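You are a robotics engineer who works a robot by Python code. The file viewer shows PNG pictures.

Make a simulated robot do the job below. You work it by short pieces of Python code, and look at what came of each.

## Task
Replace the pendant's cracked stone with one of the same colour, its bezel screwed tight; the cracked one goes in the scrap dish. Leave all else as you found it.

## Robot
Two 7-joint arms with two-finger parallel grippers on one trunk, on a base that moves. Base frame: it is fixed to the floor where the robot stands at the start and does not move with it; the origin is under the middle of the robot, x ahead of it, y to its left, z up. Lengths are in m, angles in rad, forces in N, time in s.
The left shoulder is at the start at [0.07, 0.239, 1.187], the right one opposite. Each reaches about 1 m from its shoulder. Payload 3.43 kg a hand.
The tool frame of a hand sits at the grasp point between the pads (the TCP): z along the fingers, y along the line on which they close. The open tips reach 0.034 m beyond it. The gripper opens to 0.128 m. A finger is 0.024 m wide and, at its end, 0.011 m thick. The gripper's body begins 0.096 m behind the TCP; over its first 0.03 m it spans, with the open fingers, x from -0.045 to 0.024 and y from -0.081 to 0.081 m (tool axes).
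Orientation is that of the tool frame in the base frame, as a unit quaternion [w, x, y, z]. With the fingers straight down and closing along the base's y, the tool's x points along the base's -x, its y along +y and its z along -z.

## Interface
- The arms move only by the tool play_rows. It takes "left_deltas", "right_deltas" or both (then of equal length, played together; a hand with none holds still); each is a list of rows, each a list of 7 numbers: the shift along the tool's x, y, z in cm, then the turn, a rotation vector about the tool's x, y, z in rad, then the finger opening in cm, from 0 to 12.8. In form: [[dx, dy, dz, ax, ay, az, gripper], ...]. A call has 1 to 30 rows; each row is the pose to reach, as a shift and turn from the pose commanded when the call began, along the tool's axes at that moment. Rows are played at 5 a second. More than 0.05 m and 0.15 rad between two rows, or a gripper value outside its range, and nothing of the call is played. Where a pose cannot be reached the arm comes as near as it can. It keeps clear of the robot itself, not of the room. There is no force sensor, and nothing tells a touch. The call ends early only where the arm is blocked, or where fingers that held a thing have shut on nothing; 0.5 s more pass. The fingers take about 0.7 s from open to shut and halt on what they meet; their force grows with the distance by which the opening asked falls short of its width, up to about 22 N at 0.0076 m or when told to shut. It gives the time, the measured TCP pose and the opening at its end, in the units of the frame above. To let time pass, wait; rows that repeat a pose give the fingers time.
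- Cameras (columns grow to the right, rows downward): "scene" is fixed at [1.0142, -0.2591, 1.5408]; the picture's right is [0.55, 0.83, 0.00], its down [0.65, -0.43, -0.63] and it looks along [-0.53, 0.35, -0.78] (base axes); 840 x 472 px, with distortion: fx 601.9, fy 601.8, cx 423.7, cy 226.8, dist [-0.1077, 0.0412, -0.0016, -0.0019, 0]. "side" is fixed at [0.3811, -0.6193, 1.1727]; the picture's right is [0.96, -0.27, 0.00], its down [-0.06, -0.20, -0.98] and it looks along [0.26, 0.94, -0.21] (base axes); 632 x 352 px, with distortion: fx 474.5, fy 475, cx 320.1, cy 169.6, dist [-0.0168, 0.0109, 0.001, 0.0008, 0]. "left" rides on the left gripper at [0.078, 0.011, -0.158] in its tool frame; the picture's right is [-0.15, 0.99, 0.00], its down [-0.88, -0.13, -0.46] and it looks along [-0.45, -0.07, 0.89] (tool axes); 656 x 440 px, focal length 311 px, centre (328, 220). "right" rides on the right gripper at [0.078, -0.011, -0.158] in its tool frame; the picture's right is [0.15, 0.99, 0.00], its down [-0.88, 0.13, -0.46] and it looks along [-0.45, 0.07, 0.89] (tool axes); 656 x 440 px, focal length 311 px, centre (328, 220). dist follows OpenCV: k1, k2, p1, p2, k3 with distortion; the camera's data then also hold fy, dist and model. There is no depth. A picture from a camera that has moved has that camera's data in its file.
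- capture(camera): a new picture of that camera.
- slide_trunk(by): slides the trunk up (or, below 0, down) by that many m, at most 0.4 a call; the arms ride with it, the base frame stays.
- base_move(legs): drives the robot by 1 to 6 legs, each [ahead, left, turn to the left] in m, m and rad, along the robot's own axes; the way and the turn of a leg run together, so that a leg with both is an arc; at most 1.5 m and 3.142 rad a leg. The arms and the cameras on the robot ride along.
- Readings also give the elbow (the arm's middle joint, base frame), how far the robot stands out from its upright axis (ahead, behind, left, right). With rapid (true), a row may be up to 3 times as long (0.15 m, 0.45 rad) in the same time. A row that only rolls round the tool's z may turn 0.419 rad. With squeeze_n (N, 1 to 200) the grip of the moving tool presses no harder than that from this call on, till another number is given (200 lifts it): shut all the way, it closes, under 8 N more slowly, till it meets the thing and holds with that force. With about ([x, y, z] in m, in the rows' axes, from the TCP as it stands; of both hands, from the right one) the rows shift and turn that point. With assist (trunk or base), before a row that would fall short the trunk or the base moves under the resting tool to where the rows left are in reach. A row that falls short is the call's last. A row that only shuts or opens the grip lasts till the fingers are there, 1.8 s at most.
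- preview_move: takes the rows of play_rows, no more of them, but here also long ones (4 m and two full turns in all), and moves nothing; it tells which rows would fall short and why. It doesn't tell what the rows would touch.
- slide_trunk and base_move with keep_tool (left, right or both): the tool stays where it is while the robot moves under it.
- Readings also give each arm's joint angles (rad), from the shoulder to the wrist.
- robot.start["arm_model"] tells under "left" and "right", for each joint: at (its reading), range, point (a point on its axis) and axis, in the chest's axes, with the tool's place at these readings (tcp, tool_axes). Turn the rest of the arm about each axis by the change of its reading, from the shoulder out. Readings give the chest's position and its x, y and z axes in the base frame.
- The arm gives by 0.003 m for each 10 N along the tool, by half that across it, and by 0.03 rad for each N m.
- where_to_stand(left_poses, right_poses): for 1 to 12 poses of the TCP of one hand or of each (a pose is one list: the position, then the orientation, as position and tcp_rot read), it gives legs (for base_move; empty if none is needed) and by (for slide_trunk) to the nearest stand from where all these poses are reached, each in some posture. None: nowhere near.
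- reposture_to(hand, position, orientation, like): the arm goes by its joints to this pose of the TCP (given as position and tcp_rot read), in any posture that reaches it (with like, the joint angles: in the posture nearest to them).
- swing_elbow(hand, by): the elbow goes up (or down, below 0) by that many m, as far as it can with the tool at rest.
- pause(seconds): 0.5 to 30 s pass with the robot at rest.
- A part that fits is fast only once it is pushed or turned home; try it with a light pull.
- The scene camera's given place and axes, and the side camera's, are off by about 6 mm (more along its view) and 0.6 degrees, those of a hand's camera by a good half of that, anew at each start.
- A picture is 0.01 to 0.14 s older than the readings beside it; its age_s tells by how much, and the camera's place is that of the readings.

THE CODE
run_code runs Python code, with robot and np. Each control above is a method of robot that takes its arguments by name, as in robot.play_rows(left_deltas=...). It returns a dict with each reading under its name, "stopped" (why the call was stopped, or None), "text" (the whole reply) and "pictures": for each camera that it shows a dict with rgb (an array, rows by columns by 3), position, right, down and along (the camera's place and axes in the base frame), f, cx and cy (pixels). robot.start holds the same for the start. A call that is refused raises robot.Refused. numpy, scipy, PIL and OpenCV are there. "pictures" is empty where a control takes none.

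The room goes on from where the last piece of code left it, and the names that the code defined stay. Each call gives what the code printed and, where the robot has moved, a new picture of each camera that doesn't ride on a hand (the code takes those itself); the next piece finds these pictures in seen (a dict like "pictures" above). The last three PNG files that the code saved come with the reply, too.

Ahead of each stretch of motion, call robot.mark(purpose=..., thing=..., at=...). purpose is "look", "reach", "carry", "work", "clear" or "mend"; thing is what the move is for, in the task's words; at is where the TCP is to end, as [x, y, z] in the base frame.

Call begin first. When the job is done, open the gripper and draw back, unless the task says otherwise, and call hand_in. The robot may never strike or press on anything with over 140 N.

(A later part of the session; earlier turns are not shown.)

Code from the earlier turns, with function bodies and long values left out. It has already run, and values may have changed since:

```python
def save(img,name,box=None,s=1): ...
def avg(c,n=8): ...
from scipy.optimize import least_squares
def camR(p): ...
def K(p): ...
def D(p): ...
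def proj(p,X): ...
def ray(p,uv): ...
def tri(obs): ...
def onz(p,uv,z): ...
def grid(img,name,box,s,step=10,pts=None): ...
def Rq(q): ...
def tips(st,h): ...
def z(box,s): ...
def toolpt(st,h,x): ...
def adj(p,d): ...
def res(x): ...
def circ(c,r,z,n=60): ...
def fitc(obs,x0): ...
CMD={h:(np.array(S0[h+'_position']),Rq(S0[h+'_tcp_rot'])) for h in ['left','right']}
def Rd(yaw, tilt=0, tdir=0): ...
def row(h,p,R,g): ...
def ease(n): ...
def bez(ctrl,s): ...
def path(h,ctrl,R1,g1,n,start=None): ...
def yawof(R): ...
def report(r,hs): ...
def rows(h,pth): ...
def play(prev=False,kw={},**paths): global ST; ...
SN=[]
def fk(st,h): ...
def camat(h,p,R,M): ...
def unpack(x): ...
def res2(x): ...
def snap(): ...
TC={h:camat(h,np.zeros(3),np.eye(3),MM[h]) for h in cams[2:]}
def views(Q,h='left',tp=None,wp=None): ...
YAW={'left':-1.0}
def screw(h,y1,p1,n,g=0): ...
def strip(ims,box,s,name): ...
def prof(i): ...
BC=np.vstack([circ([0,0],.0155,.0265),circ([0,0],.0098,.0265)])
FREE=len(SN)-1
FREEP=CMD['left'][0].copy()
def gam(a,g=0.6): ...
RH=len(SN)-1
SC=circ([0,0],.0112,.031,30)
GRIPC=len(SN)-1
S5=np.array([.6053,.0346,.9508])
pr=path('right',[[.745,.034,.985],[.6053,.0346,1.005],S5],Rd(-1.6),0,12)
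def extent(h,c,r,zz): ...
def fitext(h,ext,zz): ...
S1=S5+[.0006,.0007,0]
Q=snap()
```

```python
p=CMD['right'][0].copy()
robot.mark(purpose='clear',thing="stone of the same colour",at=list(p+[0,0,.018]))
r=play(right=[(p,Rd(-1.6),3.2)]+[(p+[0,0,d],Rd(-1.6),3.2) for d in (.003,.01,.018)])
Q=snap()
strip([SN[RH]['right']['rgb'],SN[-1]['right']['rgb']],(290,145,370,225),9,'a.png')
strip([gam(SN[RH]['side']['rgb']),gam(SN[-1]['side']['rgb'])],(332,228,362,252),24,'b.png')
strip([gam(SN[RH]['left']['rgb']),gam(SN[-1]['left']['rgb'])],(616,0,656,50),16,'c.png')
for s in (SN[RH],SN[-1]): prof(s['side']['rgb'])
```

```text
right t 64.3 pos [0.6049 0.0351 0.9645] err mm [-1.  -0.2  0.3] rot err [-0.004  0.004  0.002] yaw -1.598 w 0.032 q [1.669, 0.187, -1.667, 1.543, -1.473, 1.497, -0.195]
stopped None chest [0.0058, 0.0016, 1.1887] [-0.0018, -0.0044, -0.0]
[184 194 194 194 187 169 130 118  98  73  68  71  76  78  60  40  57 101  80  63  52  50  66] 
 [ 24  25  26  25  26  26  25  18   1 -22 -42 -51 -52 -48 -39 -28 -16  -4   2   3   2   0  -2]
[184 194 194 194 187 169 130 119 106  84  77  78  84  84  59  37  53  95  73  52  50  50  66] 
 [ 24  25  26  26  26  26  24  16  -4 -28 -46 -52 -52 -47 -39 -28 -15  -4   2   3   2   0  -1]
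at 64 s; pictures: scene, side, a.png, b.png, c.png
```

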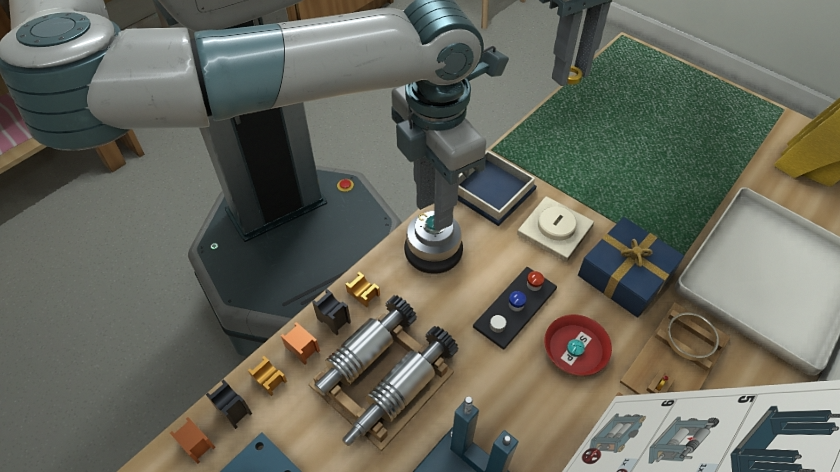

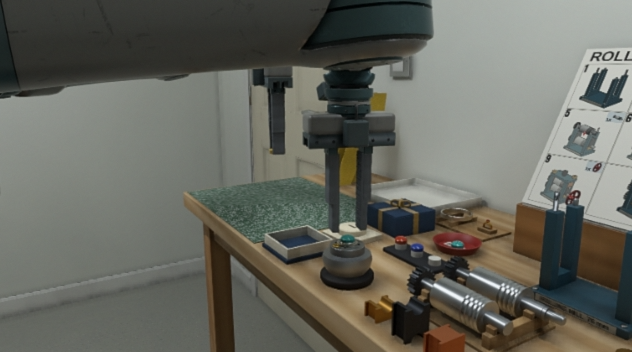

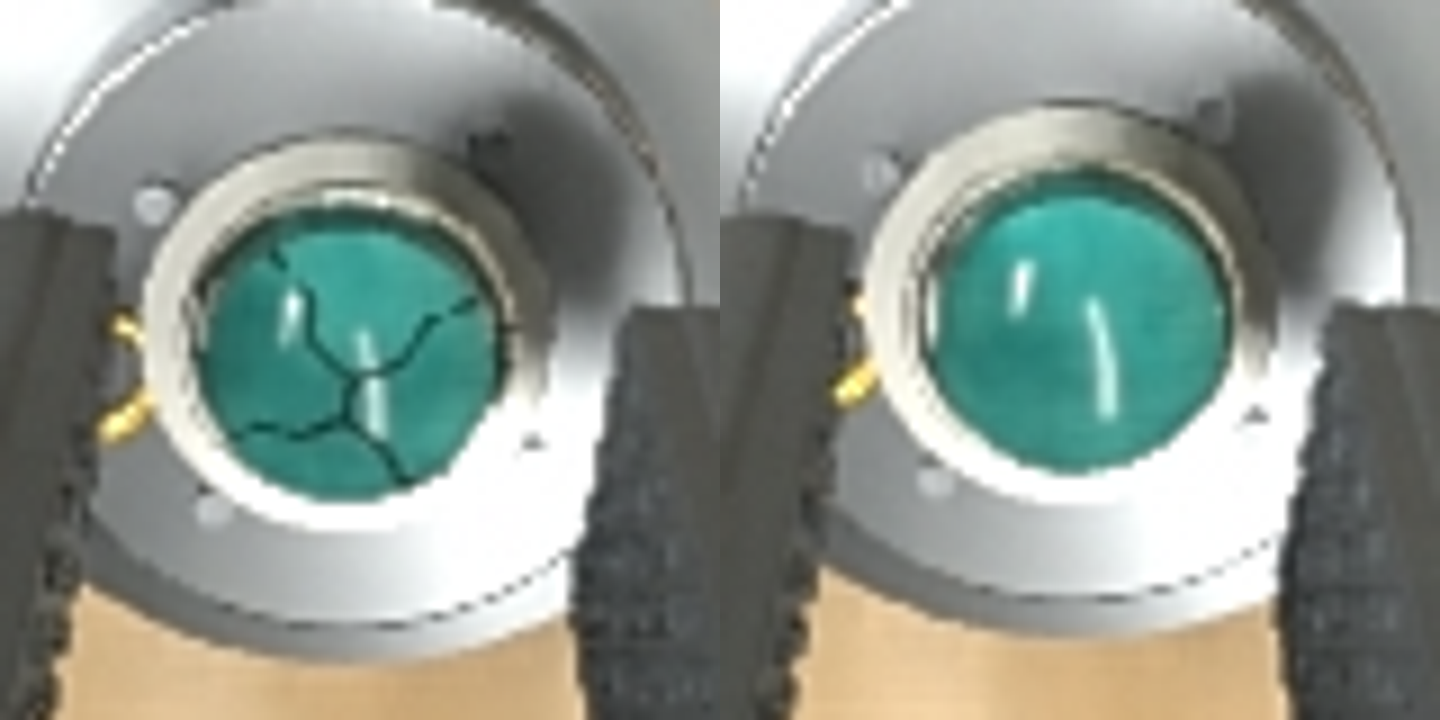

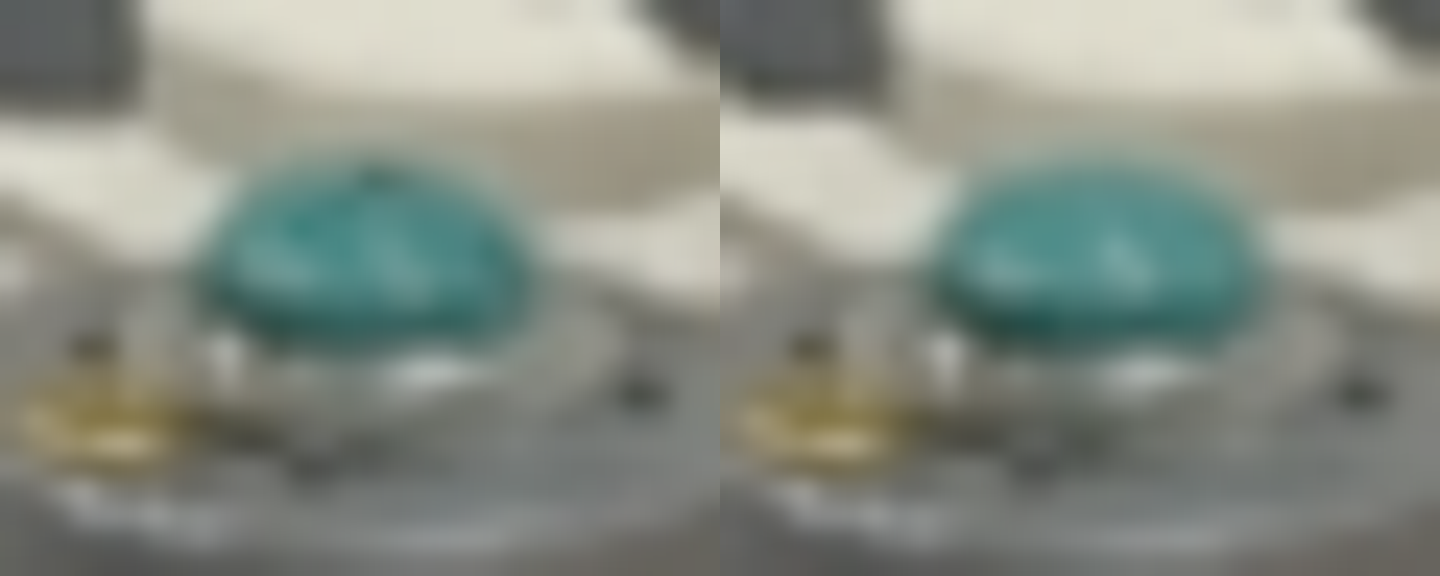

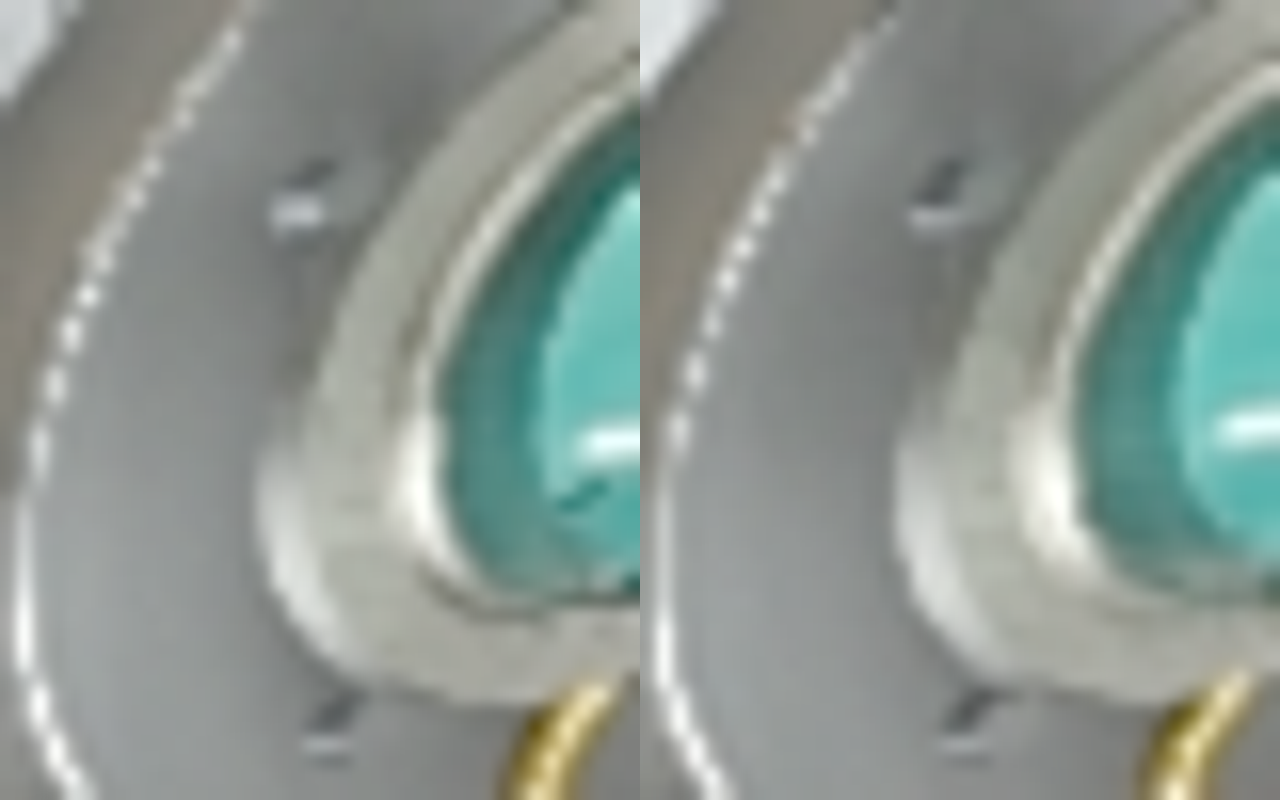

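```python
H8=FREEP+[0,0,.009]
pl=path('left',[[.58,.2,1.05],[.6057,.0354,1.03],H8],Rd(4.6),0,16)
pr=path('right',[[.60,.0,1.04],[.51,-.20,1.10]],Rd(0),8,16)
play(True,left=pl,right=pr)
print(np.array([np.r_[a[0],b[0],np.linalg.norm((a[0]-b[0])[:2])] for a,b in zip(pl,pr)]))
robot.mark(purpose='carry',thing="pendant's bezel",at=[.605,.035,.947])
r=play(left=pl,right=pr);YAW['left']=4.6;YAW['right']=0
Q=snap();views(Q,'left',BC)
```

```text
every row is in reach
[[ 0.5523  0.3015  1.0407  0.6055  0.0334  0.9681  0.2733]
 [ 0.5557  0.2882  1.0415  0.6048  0.0301  0.9739  0.2627]
 [ 0.5602  0.2701  1.0422  0.6034  0.025   0.9815  0.2489]
 [ 0.5654  0.2475  1.0424  0.6012  0.0176  0.9906  0.2327]
 [ 0.5713  0.2209  1.0416  0.5977  0.0075  1.001   0.2151]
 [ 0.5774  0.1917  1.0394  0.5929 -0.0057  1.0123  0.198 ]
 [ 0.5835  0.1612  1.0355  0.5867 -0.0219  1.0241  0.1832]
 [ 0.5891  0.1315  1.0298  0.579  -0.0412  1.036   0.1729]
 [ 0.5941  0.1042  1.0223  0.57   -0.0629  1.0477  0.1688]
 [ 0.5981  0.0809  1.0131  0.5601 -0.0864  1.0589  0.1716]
 [ 0.6012  0.0627  1.0027  0.5496 -0.1105  1.0691  0.1807]
 [ 0.6034  0.0497  0.9919  0.5393 -0.1342  1.0782  0.1948]
 [ 0.6047  0.0416  0.9813  0.5296 -0.1561  1.086   0.2115]
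 [ 0.6054  0.0374  0.9717  0.5212 -0.175   1.0922  0.2285]
 [ 0.6057  0.0357  0.964   0.5145 -0.1899  1.0969  0.2433]
 [ 0.6057  0.0354  0.9586  0.51   -0.2     1.1     0.2541]]
left t 68.0 pos [0.6044 0.0328 0.9607] err mm [-1.3 -2.6  2.1] rot err [ 0.     0.    -0.001] yaw -1.684 w 0.031 q [1.545, 0.34, -1.499, 1.662, -1.593, 1.634, 2.773]
right t 68.0 pos [ 0.5093 -0.2012  1.1011] err mm [-0.7 -1.2  1.1] rot err [ 0.006 -0.004 -0.002] yaw -0.002 w 0.0788 q [1.801, 0.764, -1.424, 2.049, -1.285, 1.754, -1.815]
stopped None chest [0.0056, -0.0005, 1.187] [-0.0018, -0.0044, -0.0]
at 68 s; pictures: scene, side, a.png, b.png, c.png
```

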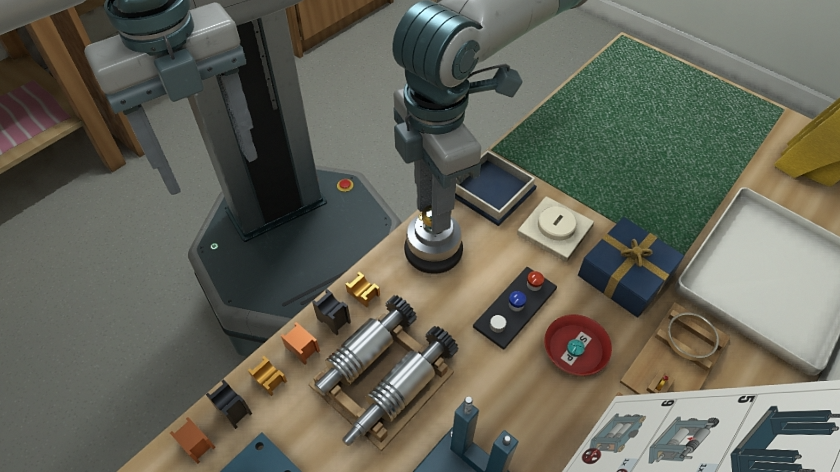

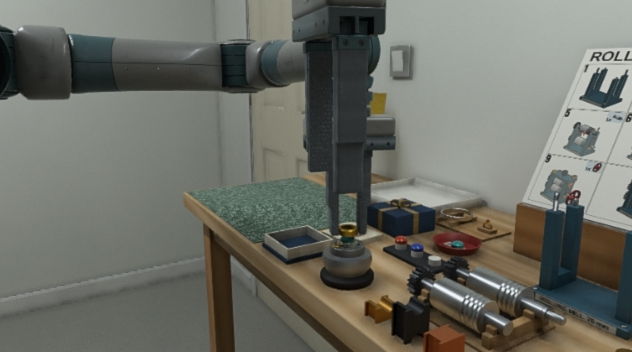

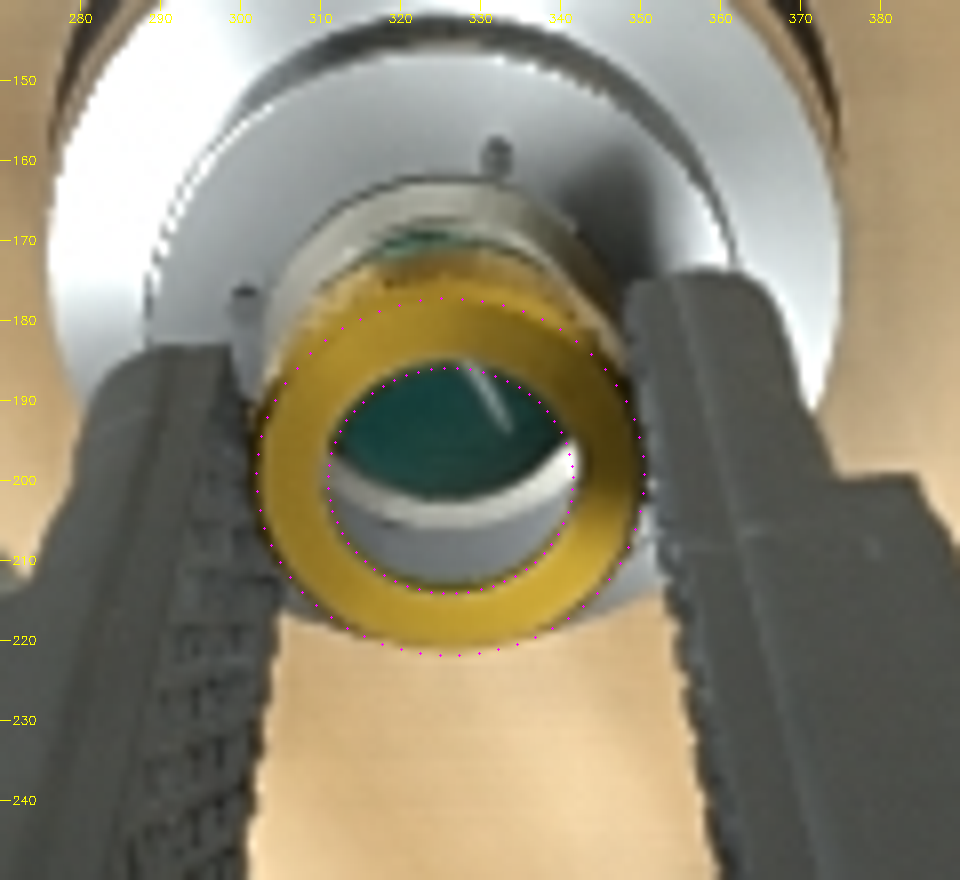

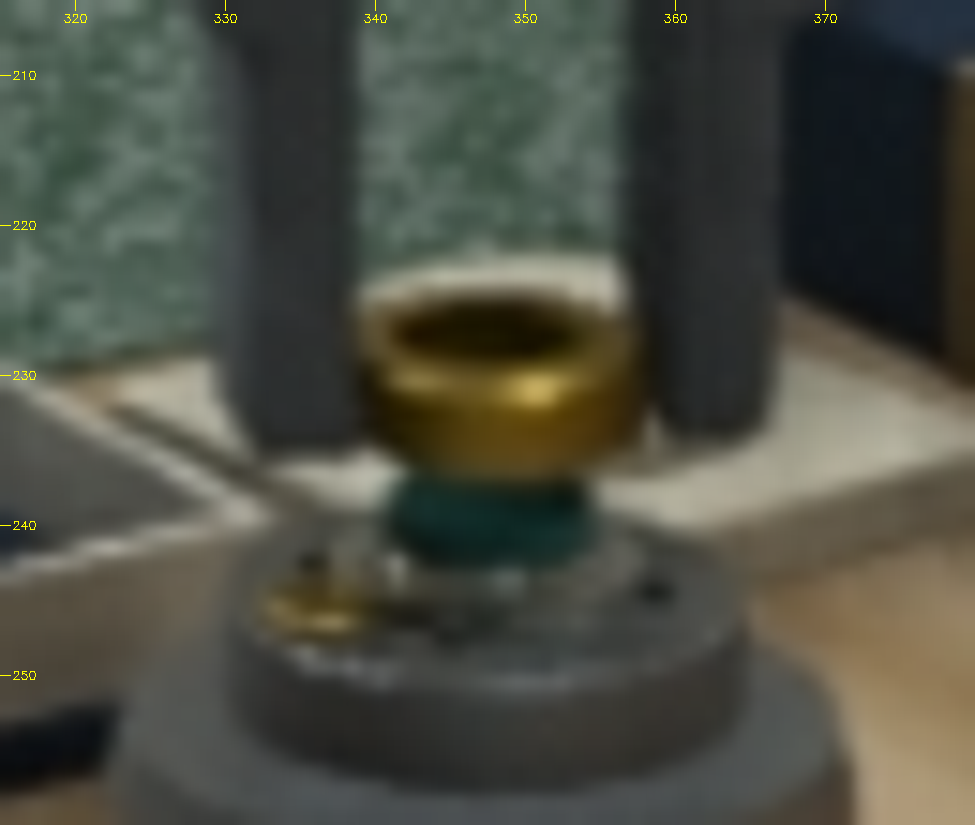

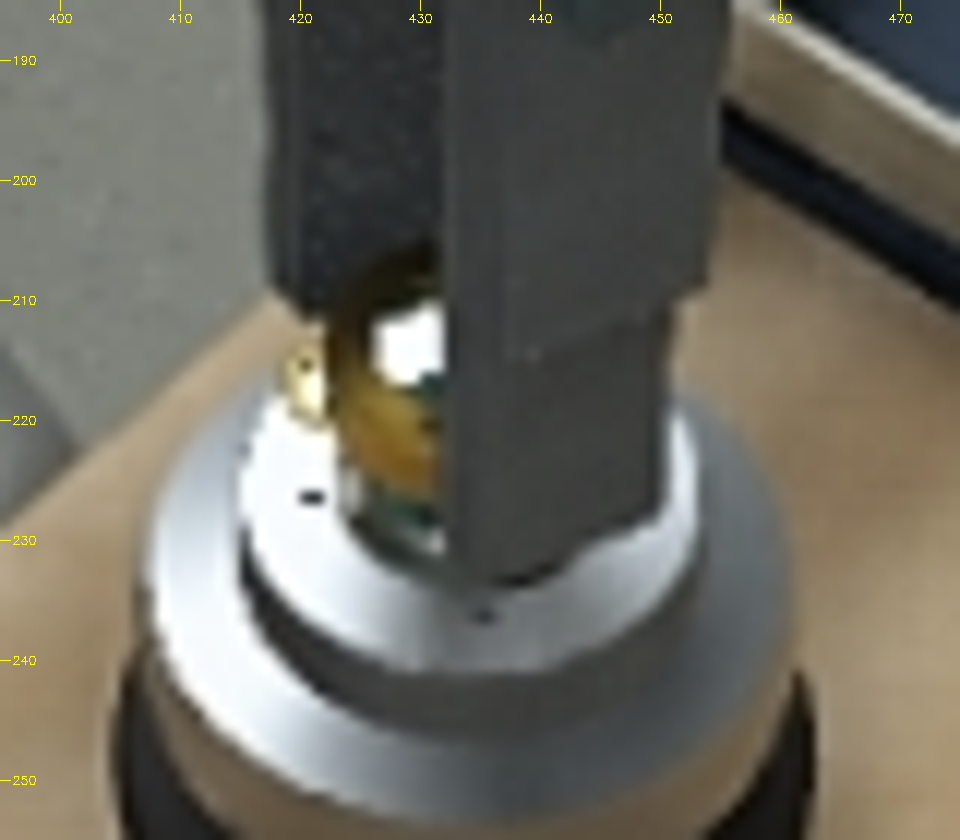

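```python
for i,s in enumerate(SN): print(i,s['st']['t'],np.round(s['cmd']['left'][0],4),round(yawof(s['cmd']['left'][1]),2))
def fit2(h,top,L,Rr,zz):
    # top: top edge row of vise top; L,Rr: big cone extents
    s=least_squares(lambda x:[extent(h,x[:2],.0267,zz)[2]-top,extent(h,x[:2],x[2],zz+.018)[0]-L,extent(h,x[:2],x[2],zz+.018)[1]-Rr],[0,0,.037],x_scale=.001);return np.round(s.x*1000,2)
print('ref',fit2('left',152.1,274.1,378.3,.0418))
print('now',fit2('left',146.3,276,375.3,.0545))
print('disc',fitext('left',[302.6,348.6,162.3,206.2],.0505))
print('bezel hole',fitext('left',[310.5,342.0,185.2,213.9],.0265))
strip([SN[10]['left']['rgb'],SN[FREE]['left']['rgb'],SN[-1]['left']['rgb']],(270,135,385,235),4,'a.png')
```

```text
0 3.6 [0.605  0.0355 0.975 ] -1.0
1 5.5 [0.6054 0.0351 0.945 ] -1.0
2 7.8 [0.6054 0.0351 0.945 ] 0.7
3 11.2 [0.6054 0.0351 0.947 ] -1.68
4 11.8 [0.6054 0.0351 0.9492] -1.68
5 16.4 [0.6054 0.0351 0.946 ] -1.0
6 19.7 [0.6054 0.0351 0.949 ] 2.2
7 21.9 [0.6054 0.0351 0.9495] -1.68
8 27.3 [0.6057 0.0354 0.9458] -1.0
9 29.6 [0.6057 0.0354 0.949 ] 1.46
10 32.2 [0.6057 0.0354 0.9495] -1.68
11 37.4 [0.6057 0.0354 0.9463] -1.0
12 39.6 [0.6057 0.0354 0.9496] 1.46
13 41.0 [0.6057 0.0354 0.9776] 1.46
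14 45.1 [0.55 0.31 1.04] 3.1
15 46.3 [0.55 0.31 1.04] 3.1
16 47.5 [0.55 0.31 1.04] 3.1
17 48.7 [0.55 0.31 1.04] 3.1
18 52.5 [0.55 0.31 1.04] 3.1
19 55.5 [0.55 0.31 1.04] 3.1
20 56.9 [0.55 0.31 1.04] 3.1
21 57.9 [0.55 0.31 1.04] 3.1
22 59.0 [0.55 0.31 1.04] 3.1
23 61.8 [0.55 0.31 1.04] 3.1
24 62.8 [0.55 0.31 1.04] 3.1
25 64.3 [0.55 0.31 1.04] 3.1
26 68.0 [0.6057 0.0354 0.9586] -1.68
ref [ 0.48  0.11 38.17]
now [ 1.18 -0.19 38.14]
disc (array([ 1.48, -0.21, 16.34]), array([-0.14,  0.14,  0.14, -0.15]))
bezel hole (array([ 0.33,  0.04, 10.03]), array([ 0.07, -0.07, -0.08,  0.08]))
at 68 s; pictures: a.png
```

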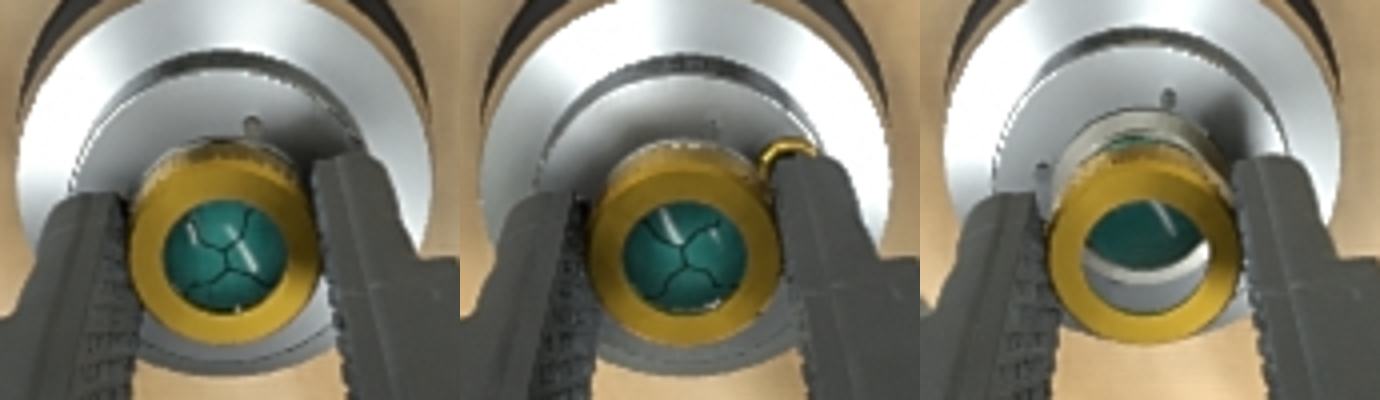

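```python
XY=np.array([.6055,.0363])
robot.mark(purpose='carry',thing="pendant's bezel",at=[.605,.035,.948])
r=play(left=[(np.r_[XY,zz],Rd(4.6),0) for zz in (.9565,.9535,.9505,.948,.946)])
Q=snap();views(Q,'left',BC)
for s in (SN[10],SN[-1]): prof(s['side']['rgb'])
```

```text
left t 69.3 pos [0.6046 0.0353 0.9479] err mm [-0.9 -1.   1.9] rot err [-0.001  0.004 -0.006] yaw -1.690 w 0.0309 q [1.527, 0.344, -1.508, 1.663, -1.609, 1.621, 2.77]
stopped None chest [0.0056, -0.0006, 1.187] [-0.0018, -0.0044, -0.0]
[174 183 184 184 180 159  71  22  40  57  55  72  96  79  52  48  50  51  41  46  62  50  52] 
 [ 24  24  24  24  24  23  18   8  -6 -12   6  42  70  77  72  66  61  52  35  19  10   6   3]
[171 182 180 182 178 149  66  22  48  66  62  76 102  78  54  53  55  51  39  46  61  51  54] 
 [ 22  23  24  24  25  24  20   7  -9 -13   7  45  74  81  75  69  62  50  32  17  10   6   4]
at 69 s; pictures: scene, side, a.png, b.png, c.png
```

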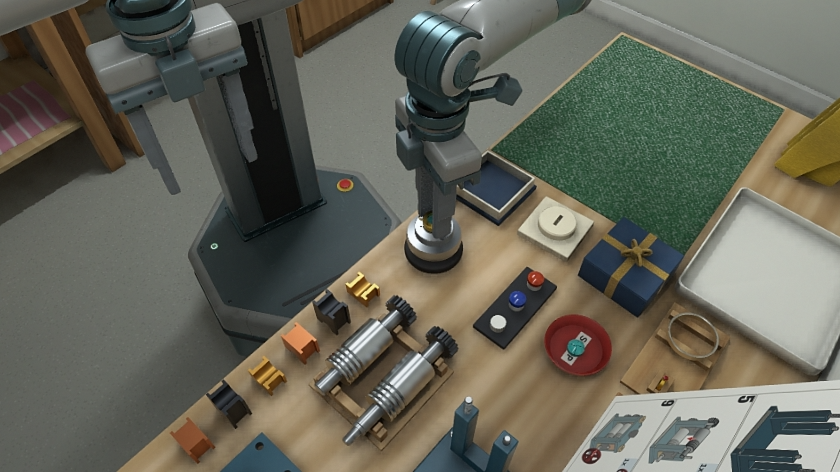

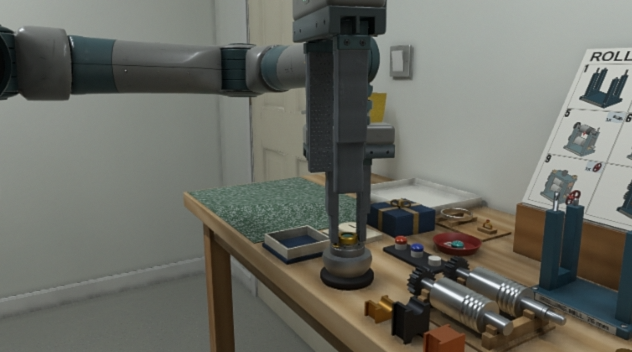

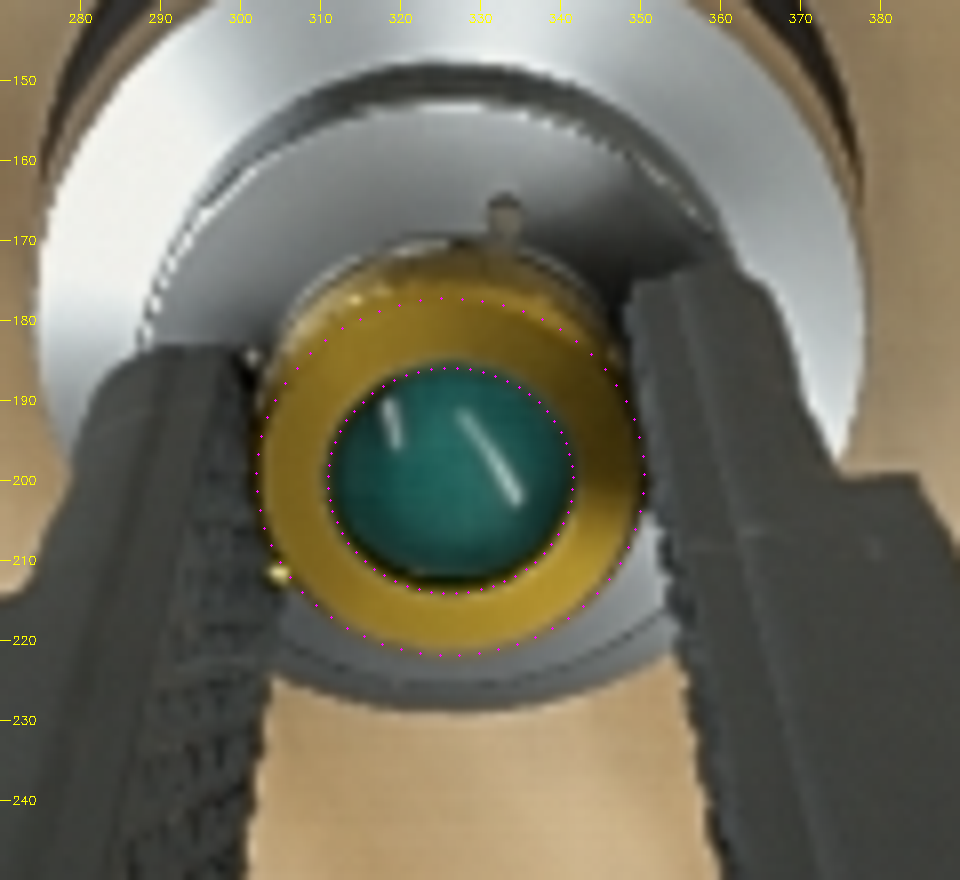

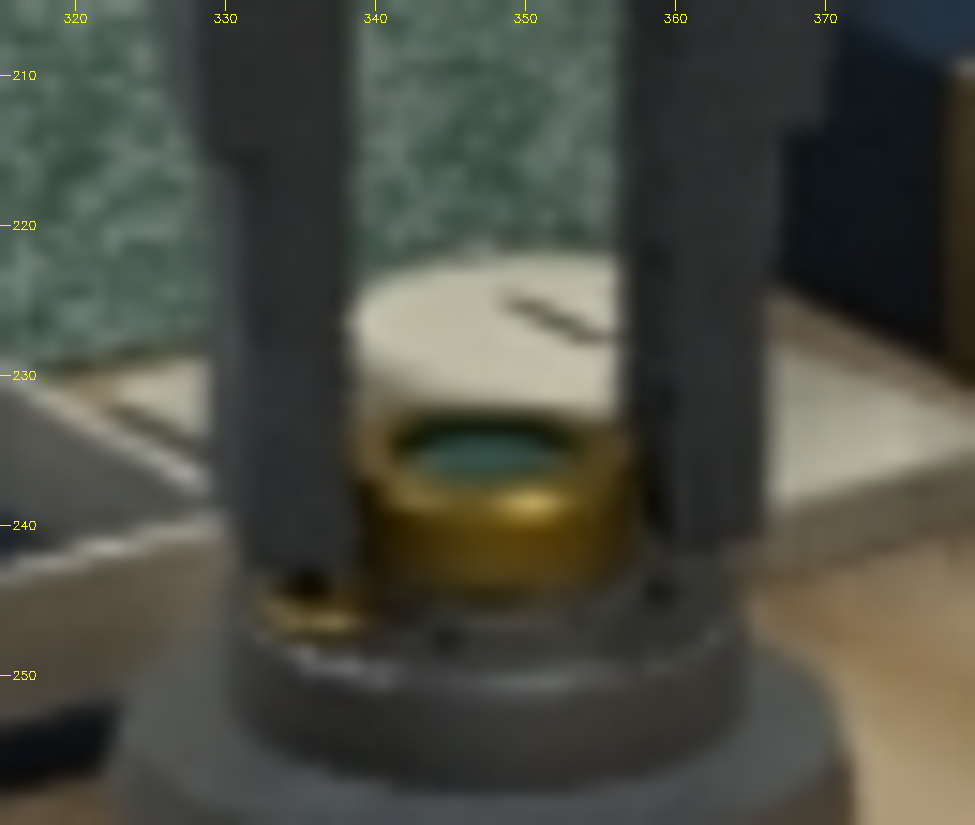

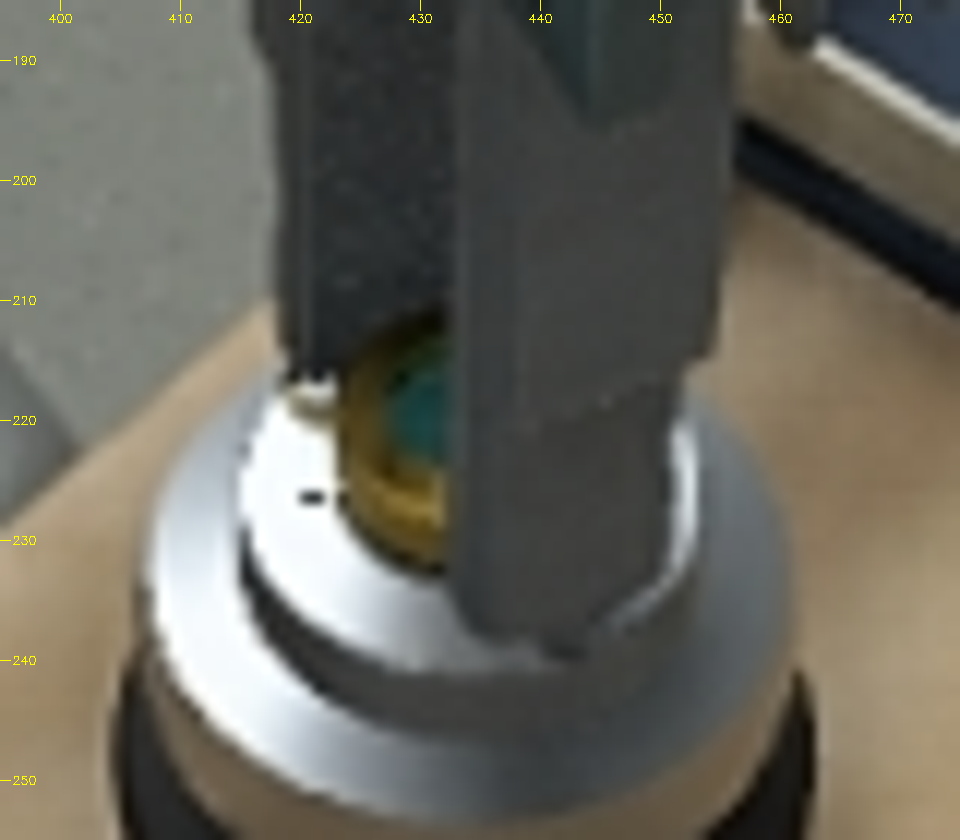

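```python
XY=np.array([.6057,.0358])
tgt=np.r_[XY,.944]
robot.mark(purpose='work',thing="pendant's bezel",at=list(tgt))
p0=CMD['left'][0].copy()
pl=[(np.r_[p0[:2]+(XY-p0[:2])*s,.9449-.0009*s],Rd(4.6-5.6*s),0) for s in ease(21)]
r=play(left=pl);YAW['left']=-1.0
Q=snap();views(Q,'left',BC)
for s in (SN[11],SN[8],SN[1],SN[-1]): prof(s['side']['rgb'])
```

```text
left t 73.9 pos [0.6037 0.0348 0.9484] err mm [-2.  -1.   4.4] rot err [-0.005 -0.002  0.001] yaw -0.999 w 0.0309 q [1.557, 0.349, -1.552, 1.667, -1.588, 1.578, -2.822]
stopped None chest [0.0053, -0.0007, 1.1874] [-0.0018, -0.0044, -0.0]
[82 78 77 77 78 70 48 38 44 55 56 61 91 78 50 47 49 48 43 43 50 42 43] 
 [  4   4   4   4   4   6   6   0 -10 -16  -6  20  44  51  45  40  36  31  23  14   9   6   4]
[81 78 77 77 82 88 56 41 46 54 57 51 68 92 63 48 50 49 44 43 50 41 42] 
 [  4   4   4   4   5   6   7   2  -9 -18 -15   4  32  48  48  43  39  34  26  17  10   7   4]
[91 90 90 89 85 85 65 43 46 54 61 59 54 74 85 53 43 45 45 49 54 45 46] 
 [  5   6   6   6   6   7   8   4  -9 -25 -31 -21   7  38  55  54  48  43  36  26  16  10   6]
[75 72 73 73 74 78 51 39 53 67 64 57 76 89 57 44 46 45 41 39 45 39 43] 
 [  4   3   3   4   4   6   7  -1 -15 -24 -17   9  38  52  49  42  36  31  22  14   8   5   3]
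at 74 s; pictures: scene, side, a.png, b.png, c.png
```

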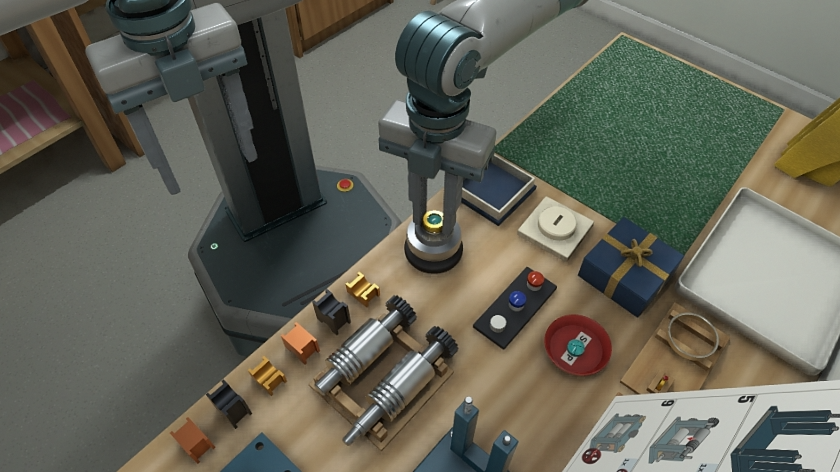

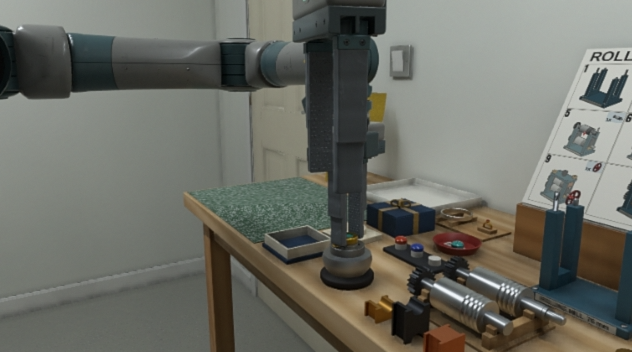

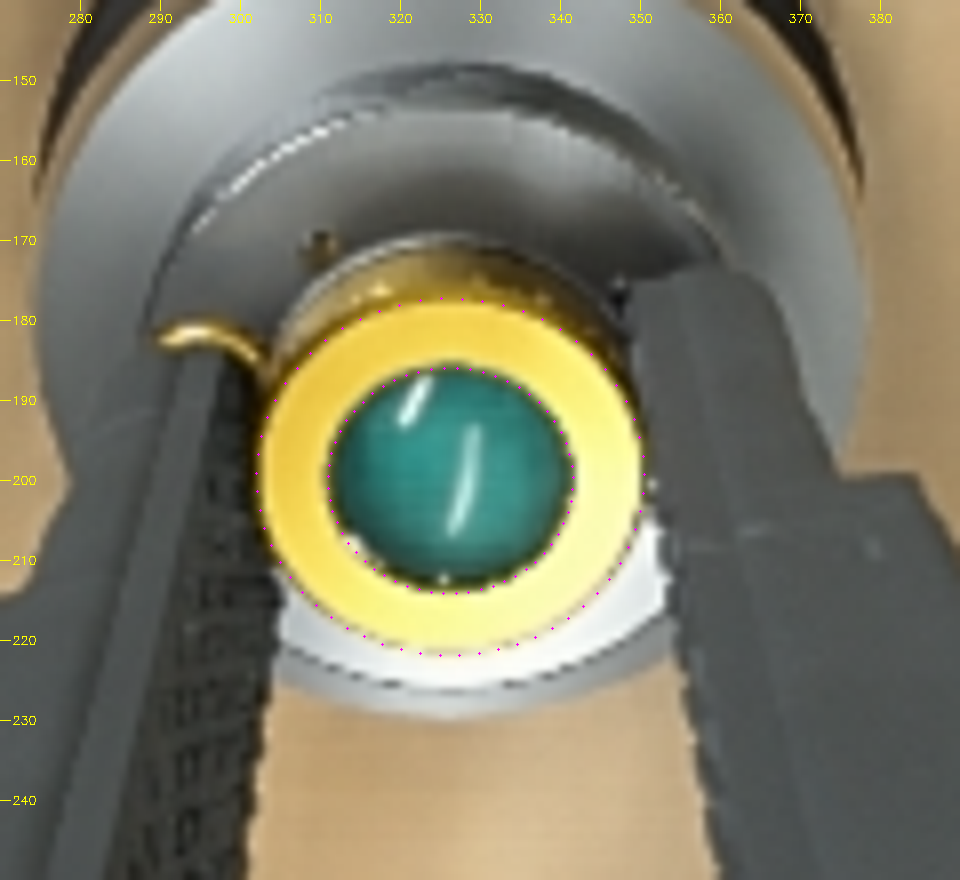

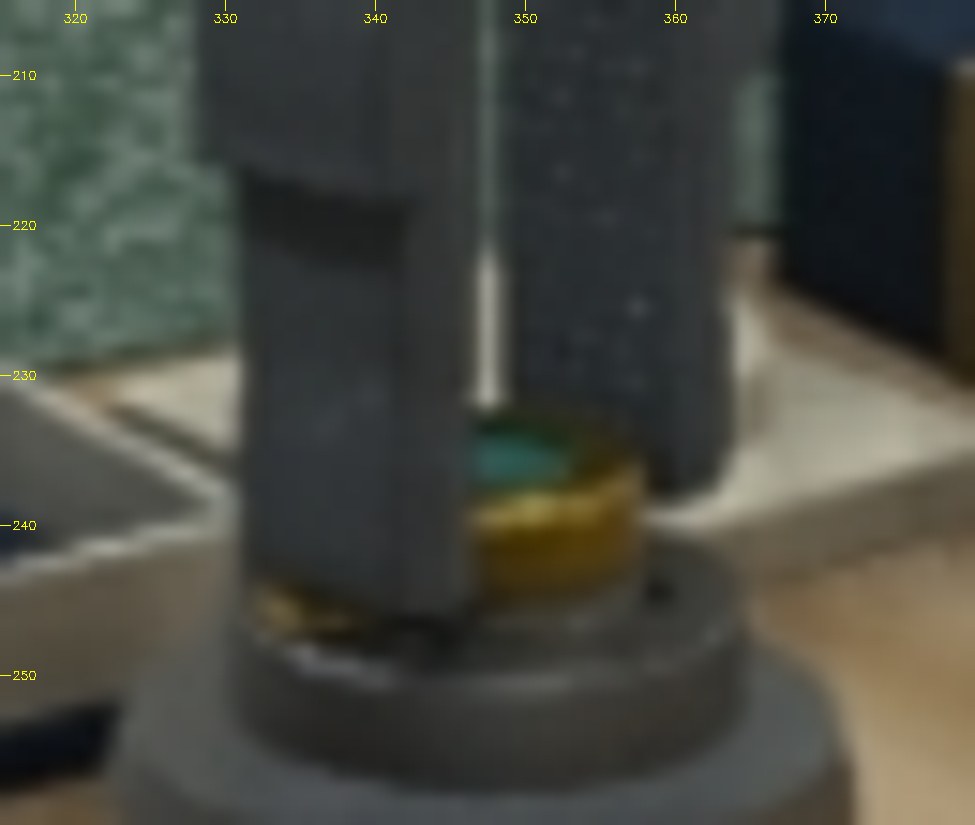

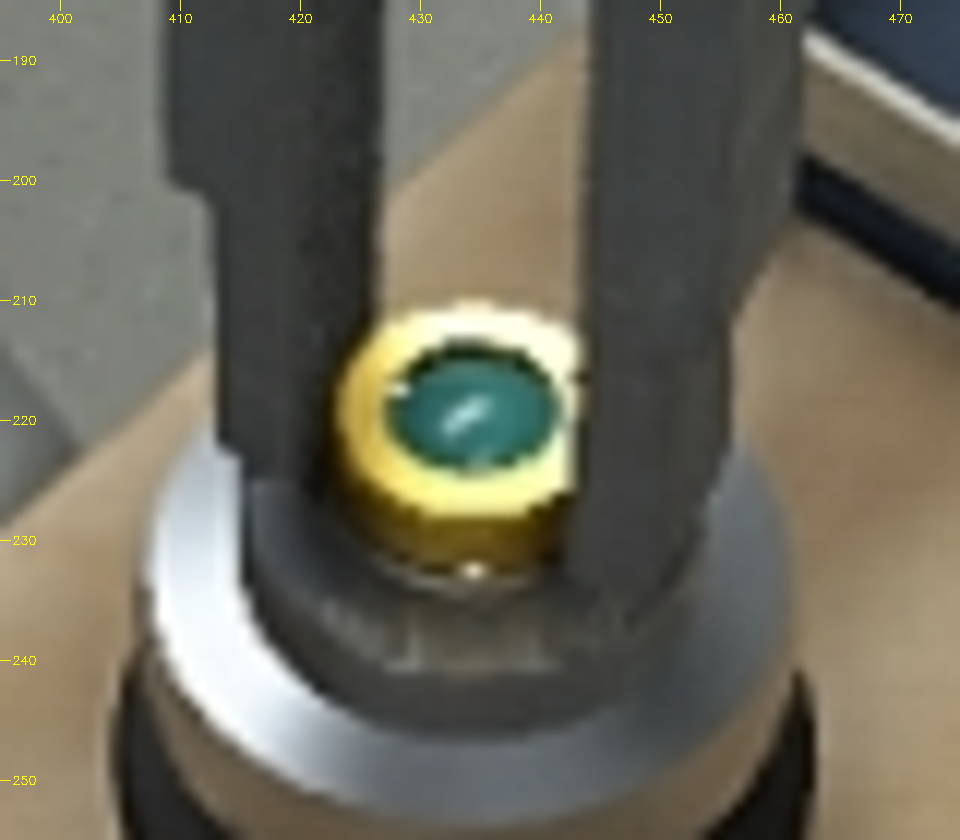

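```python
def rewind(zz,y1=4.6):
    t0=np.r_[XY,zz];y0=YAW['left'];n=int(np.ceil(abs(y1-y0)*1.4/.415))
    robot.mark(purpose='work',thing="pendant's bezel",at=list(t0))
    r=play(left=[(t0,Rd(y0),4.4)]*2+[(t0,Rd(y0+(y1-y0)*s),4.4) for s in ease(n)]+[(t0,Rd(y1),0)]);YAW['left']=y1
XY=np.array([.6057,.0356])
rewind(.9455)
Q=snap()
for s in (SN[10],SN[9],SN[7],SN[-1]): prof(s['side']['rgb'])
tgt=np.r_[XY,.9443]
robot.mark(purpose='work',thing="pendant's bezel",at=list(tgt))
r=play(left=screw('left',-1.0,tgt,19));YAW['left']=-1.0
Q=snap();views(Q,'left',BC)
for s in (SN[8],SN[1],SN[-1]): prof(s['side']['rgb'])
```

```text
left t 78.9 pos [0.605  0.0356 0.9479] err mm [-0.7  0.   2.4] rot err [ 0.001  0.001 -0.001] yaw -1.684 w 0.0309 q [1.534, 0.344, -1.522, 1.662, -1.606, 1.611, 2.772]
stopped None chest [0.0048, -0.0007, 1.1873] [-0.0018, -0.0044, -0.0]
[174 183 184 184 180 159  71  22  40  57  55  72  96  79  52  48  50  51  41  46  62  50  52] 
 [ 24  24  24  24  24  23  18   8  -6 -12   6  42  70  77  72  66  61  52  35  19  10   6   3]
[171 181 182 181 180 169  79  28  41  58  55  65  88  94  62  52  54  53  45  48  63  51  52] 
 [ 23  24  25  25  24  24  20  10  -6 -15  -2  30  63  78  77  71  66  57  41  24  12   7   3]
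[175 184 186 185 180 168  92  37  40  55  52  59  83  99  64  49  51  50  43  47  60  50  53] 
 [ 23  24  24  25  25  25  23  13  -3 -15  -8  22  58  78  78  71  65  57  42  26  14   8   4]
[171 181 181 181 179 169  82  32  51  69  64  70  91  97  62  49  51  51  43  47  62  50  53] 
 [ 24  24  24  24  24  24  22  10  -8 -19  -7  28  63  79  78  70  64  55  40  24  13   7   3]
left t 83.3 pos [0.605  0.036  0.9456] err mm [-0.7  0.4  1.3] rot err [ 0.001  0.002 -0.003] yaw -1.003 w 0.031 q [1.55, 0.346, -1.548, 1.665, -1.593, 1.585, -2.827]
stopped None chest [0.0046, -0.0007, 1.1877] [-0.0018, -0.0044, -0.0]
[81 78 77 77 82 88 56 41 46 54 57 51 68 92 63 48 50 49 44 43 50 41 42] 
 [  4   4   4   4   5   6   7   2  -9 -18 -15   4  32  48  48  43  39  34  26  17  10   7   4]
[91 90 90 89 85 85 65 43 46 54 61 59 54 74 85 53 43 45 45 49 54 45 46] 
 [  5   6   6   6   6   7   8   4  -9 -25 -31 -21   7  38  55  54  48  43  36  26  16  10   6]
[76 78 78 82 82 83 63 46 56 65 63 57 68 99 64 43 44 44 41 42 48 44 46] 
 [  4   4   4   4   5   7   7   1 -13 -24 -23  -1  31  52  53  45  39  34  26  17  10   7   5]
at 83 s; pictures: scene, side, a.png, b.png, c.png
```

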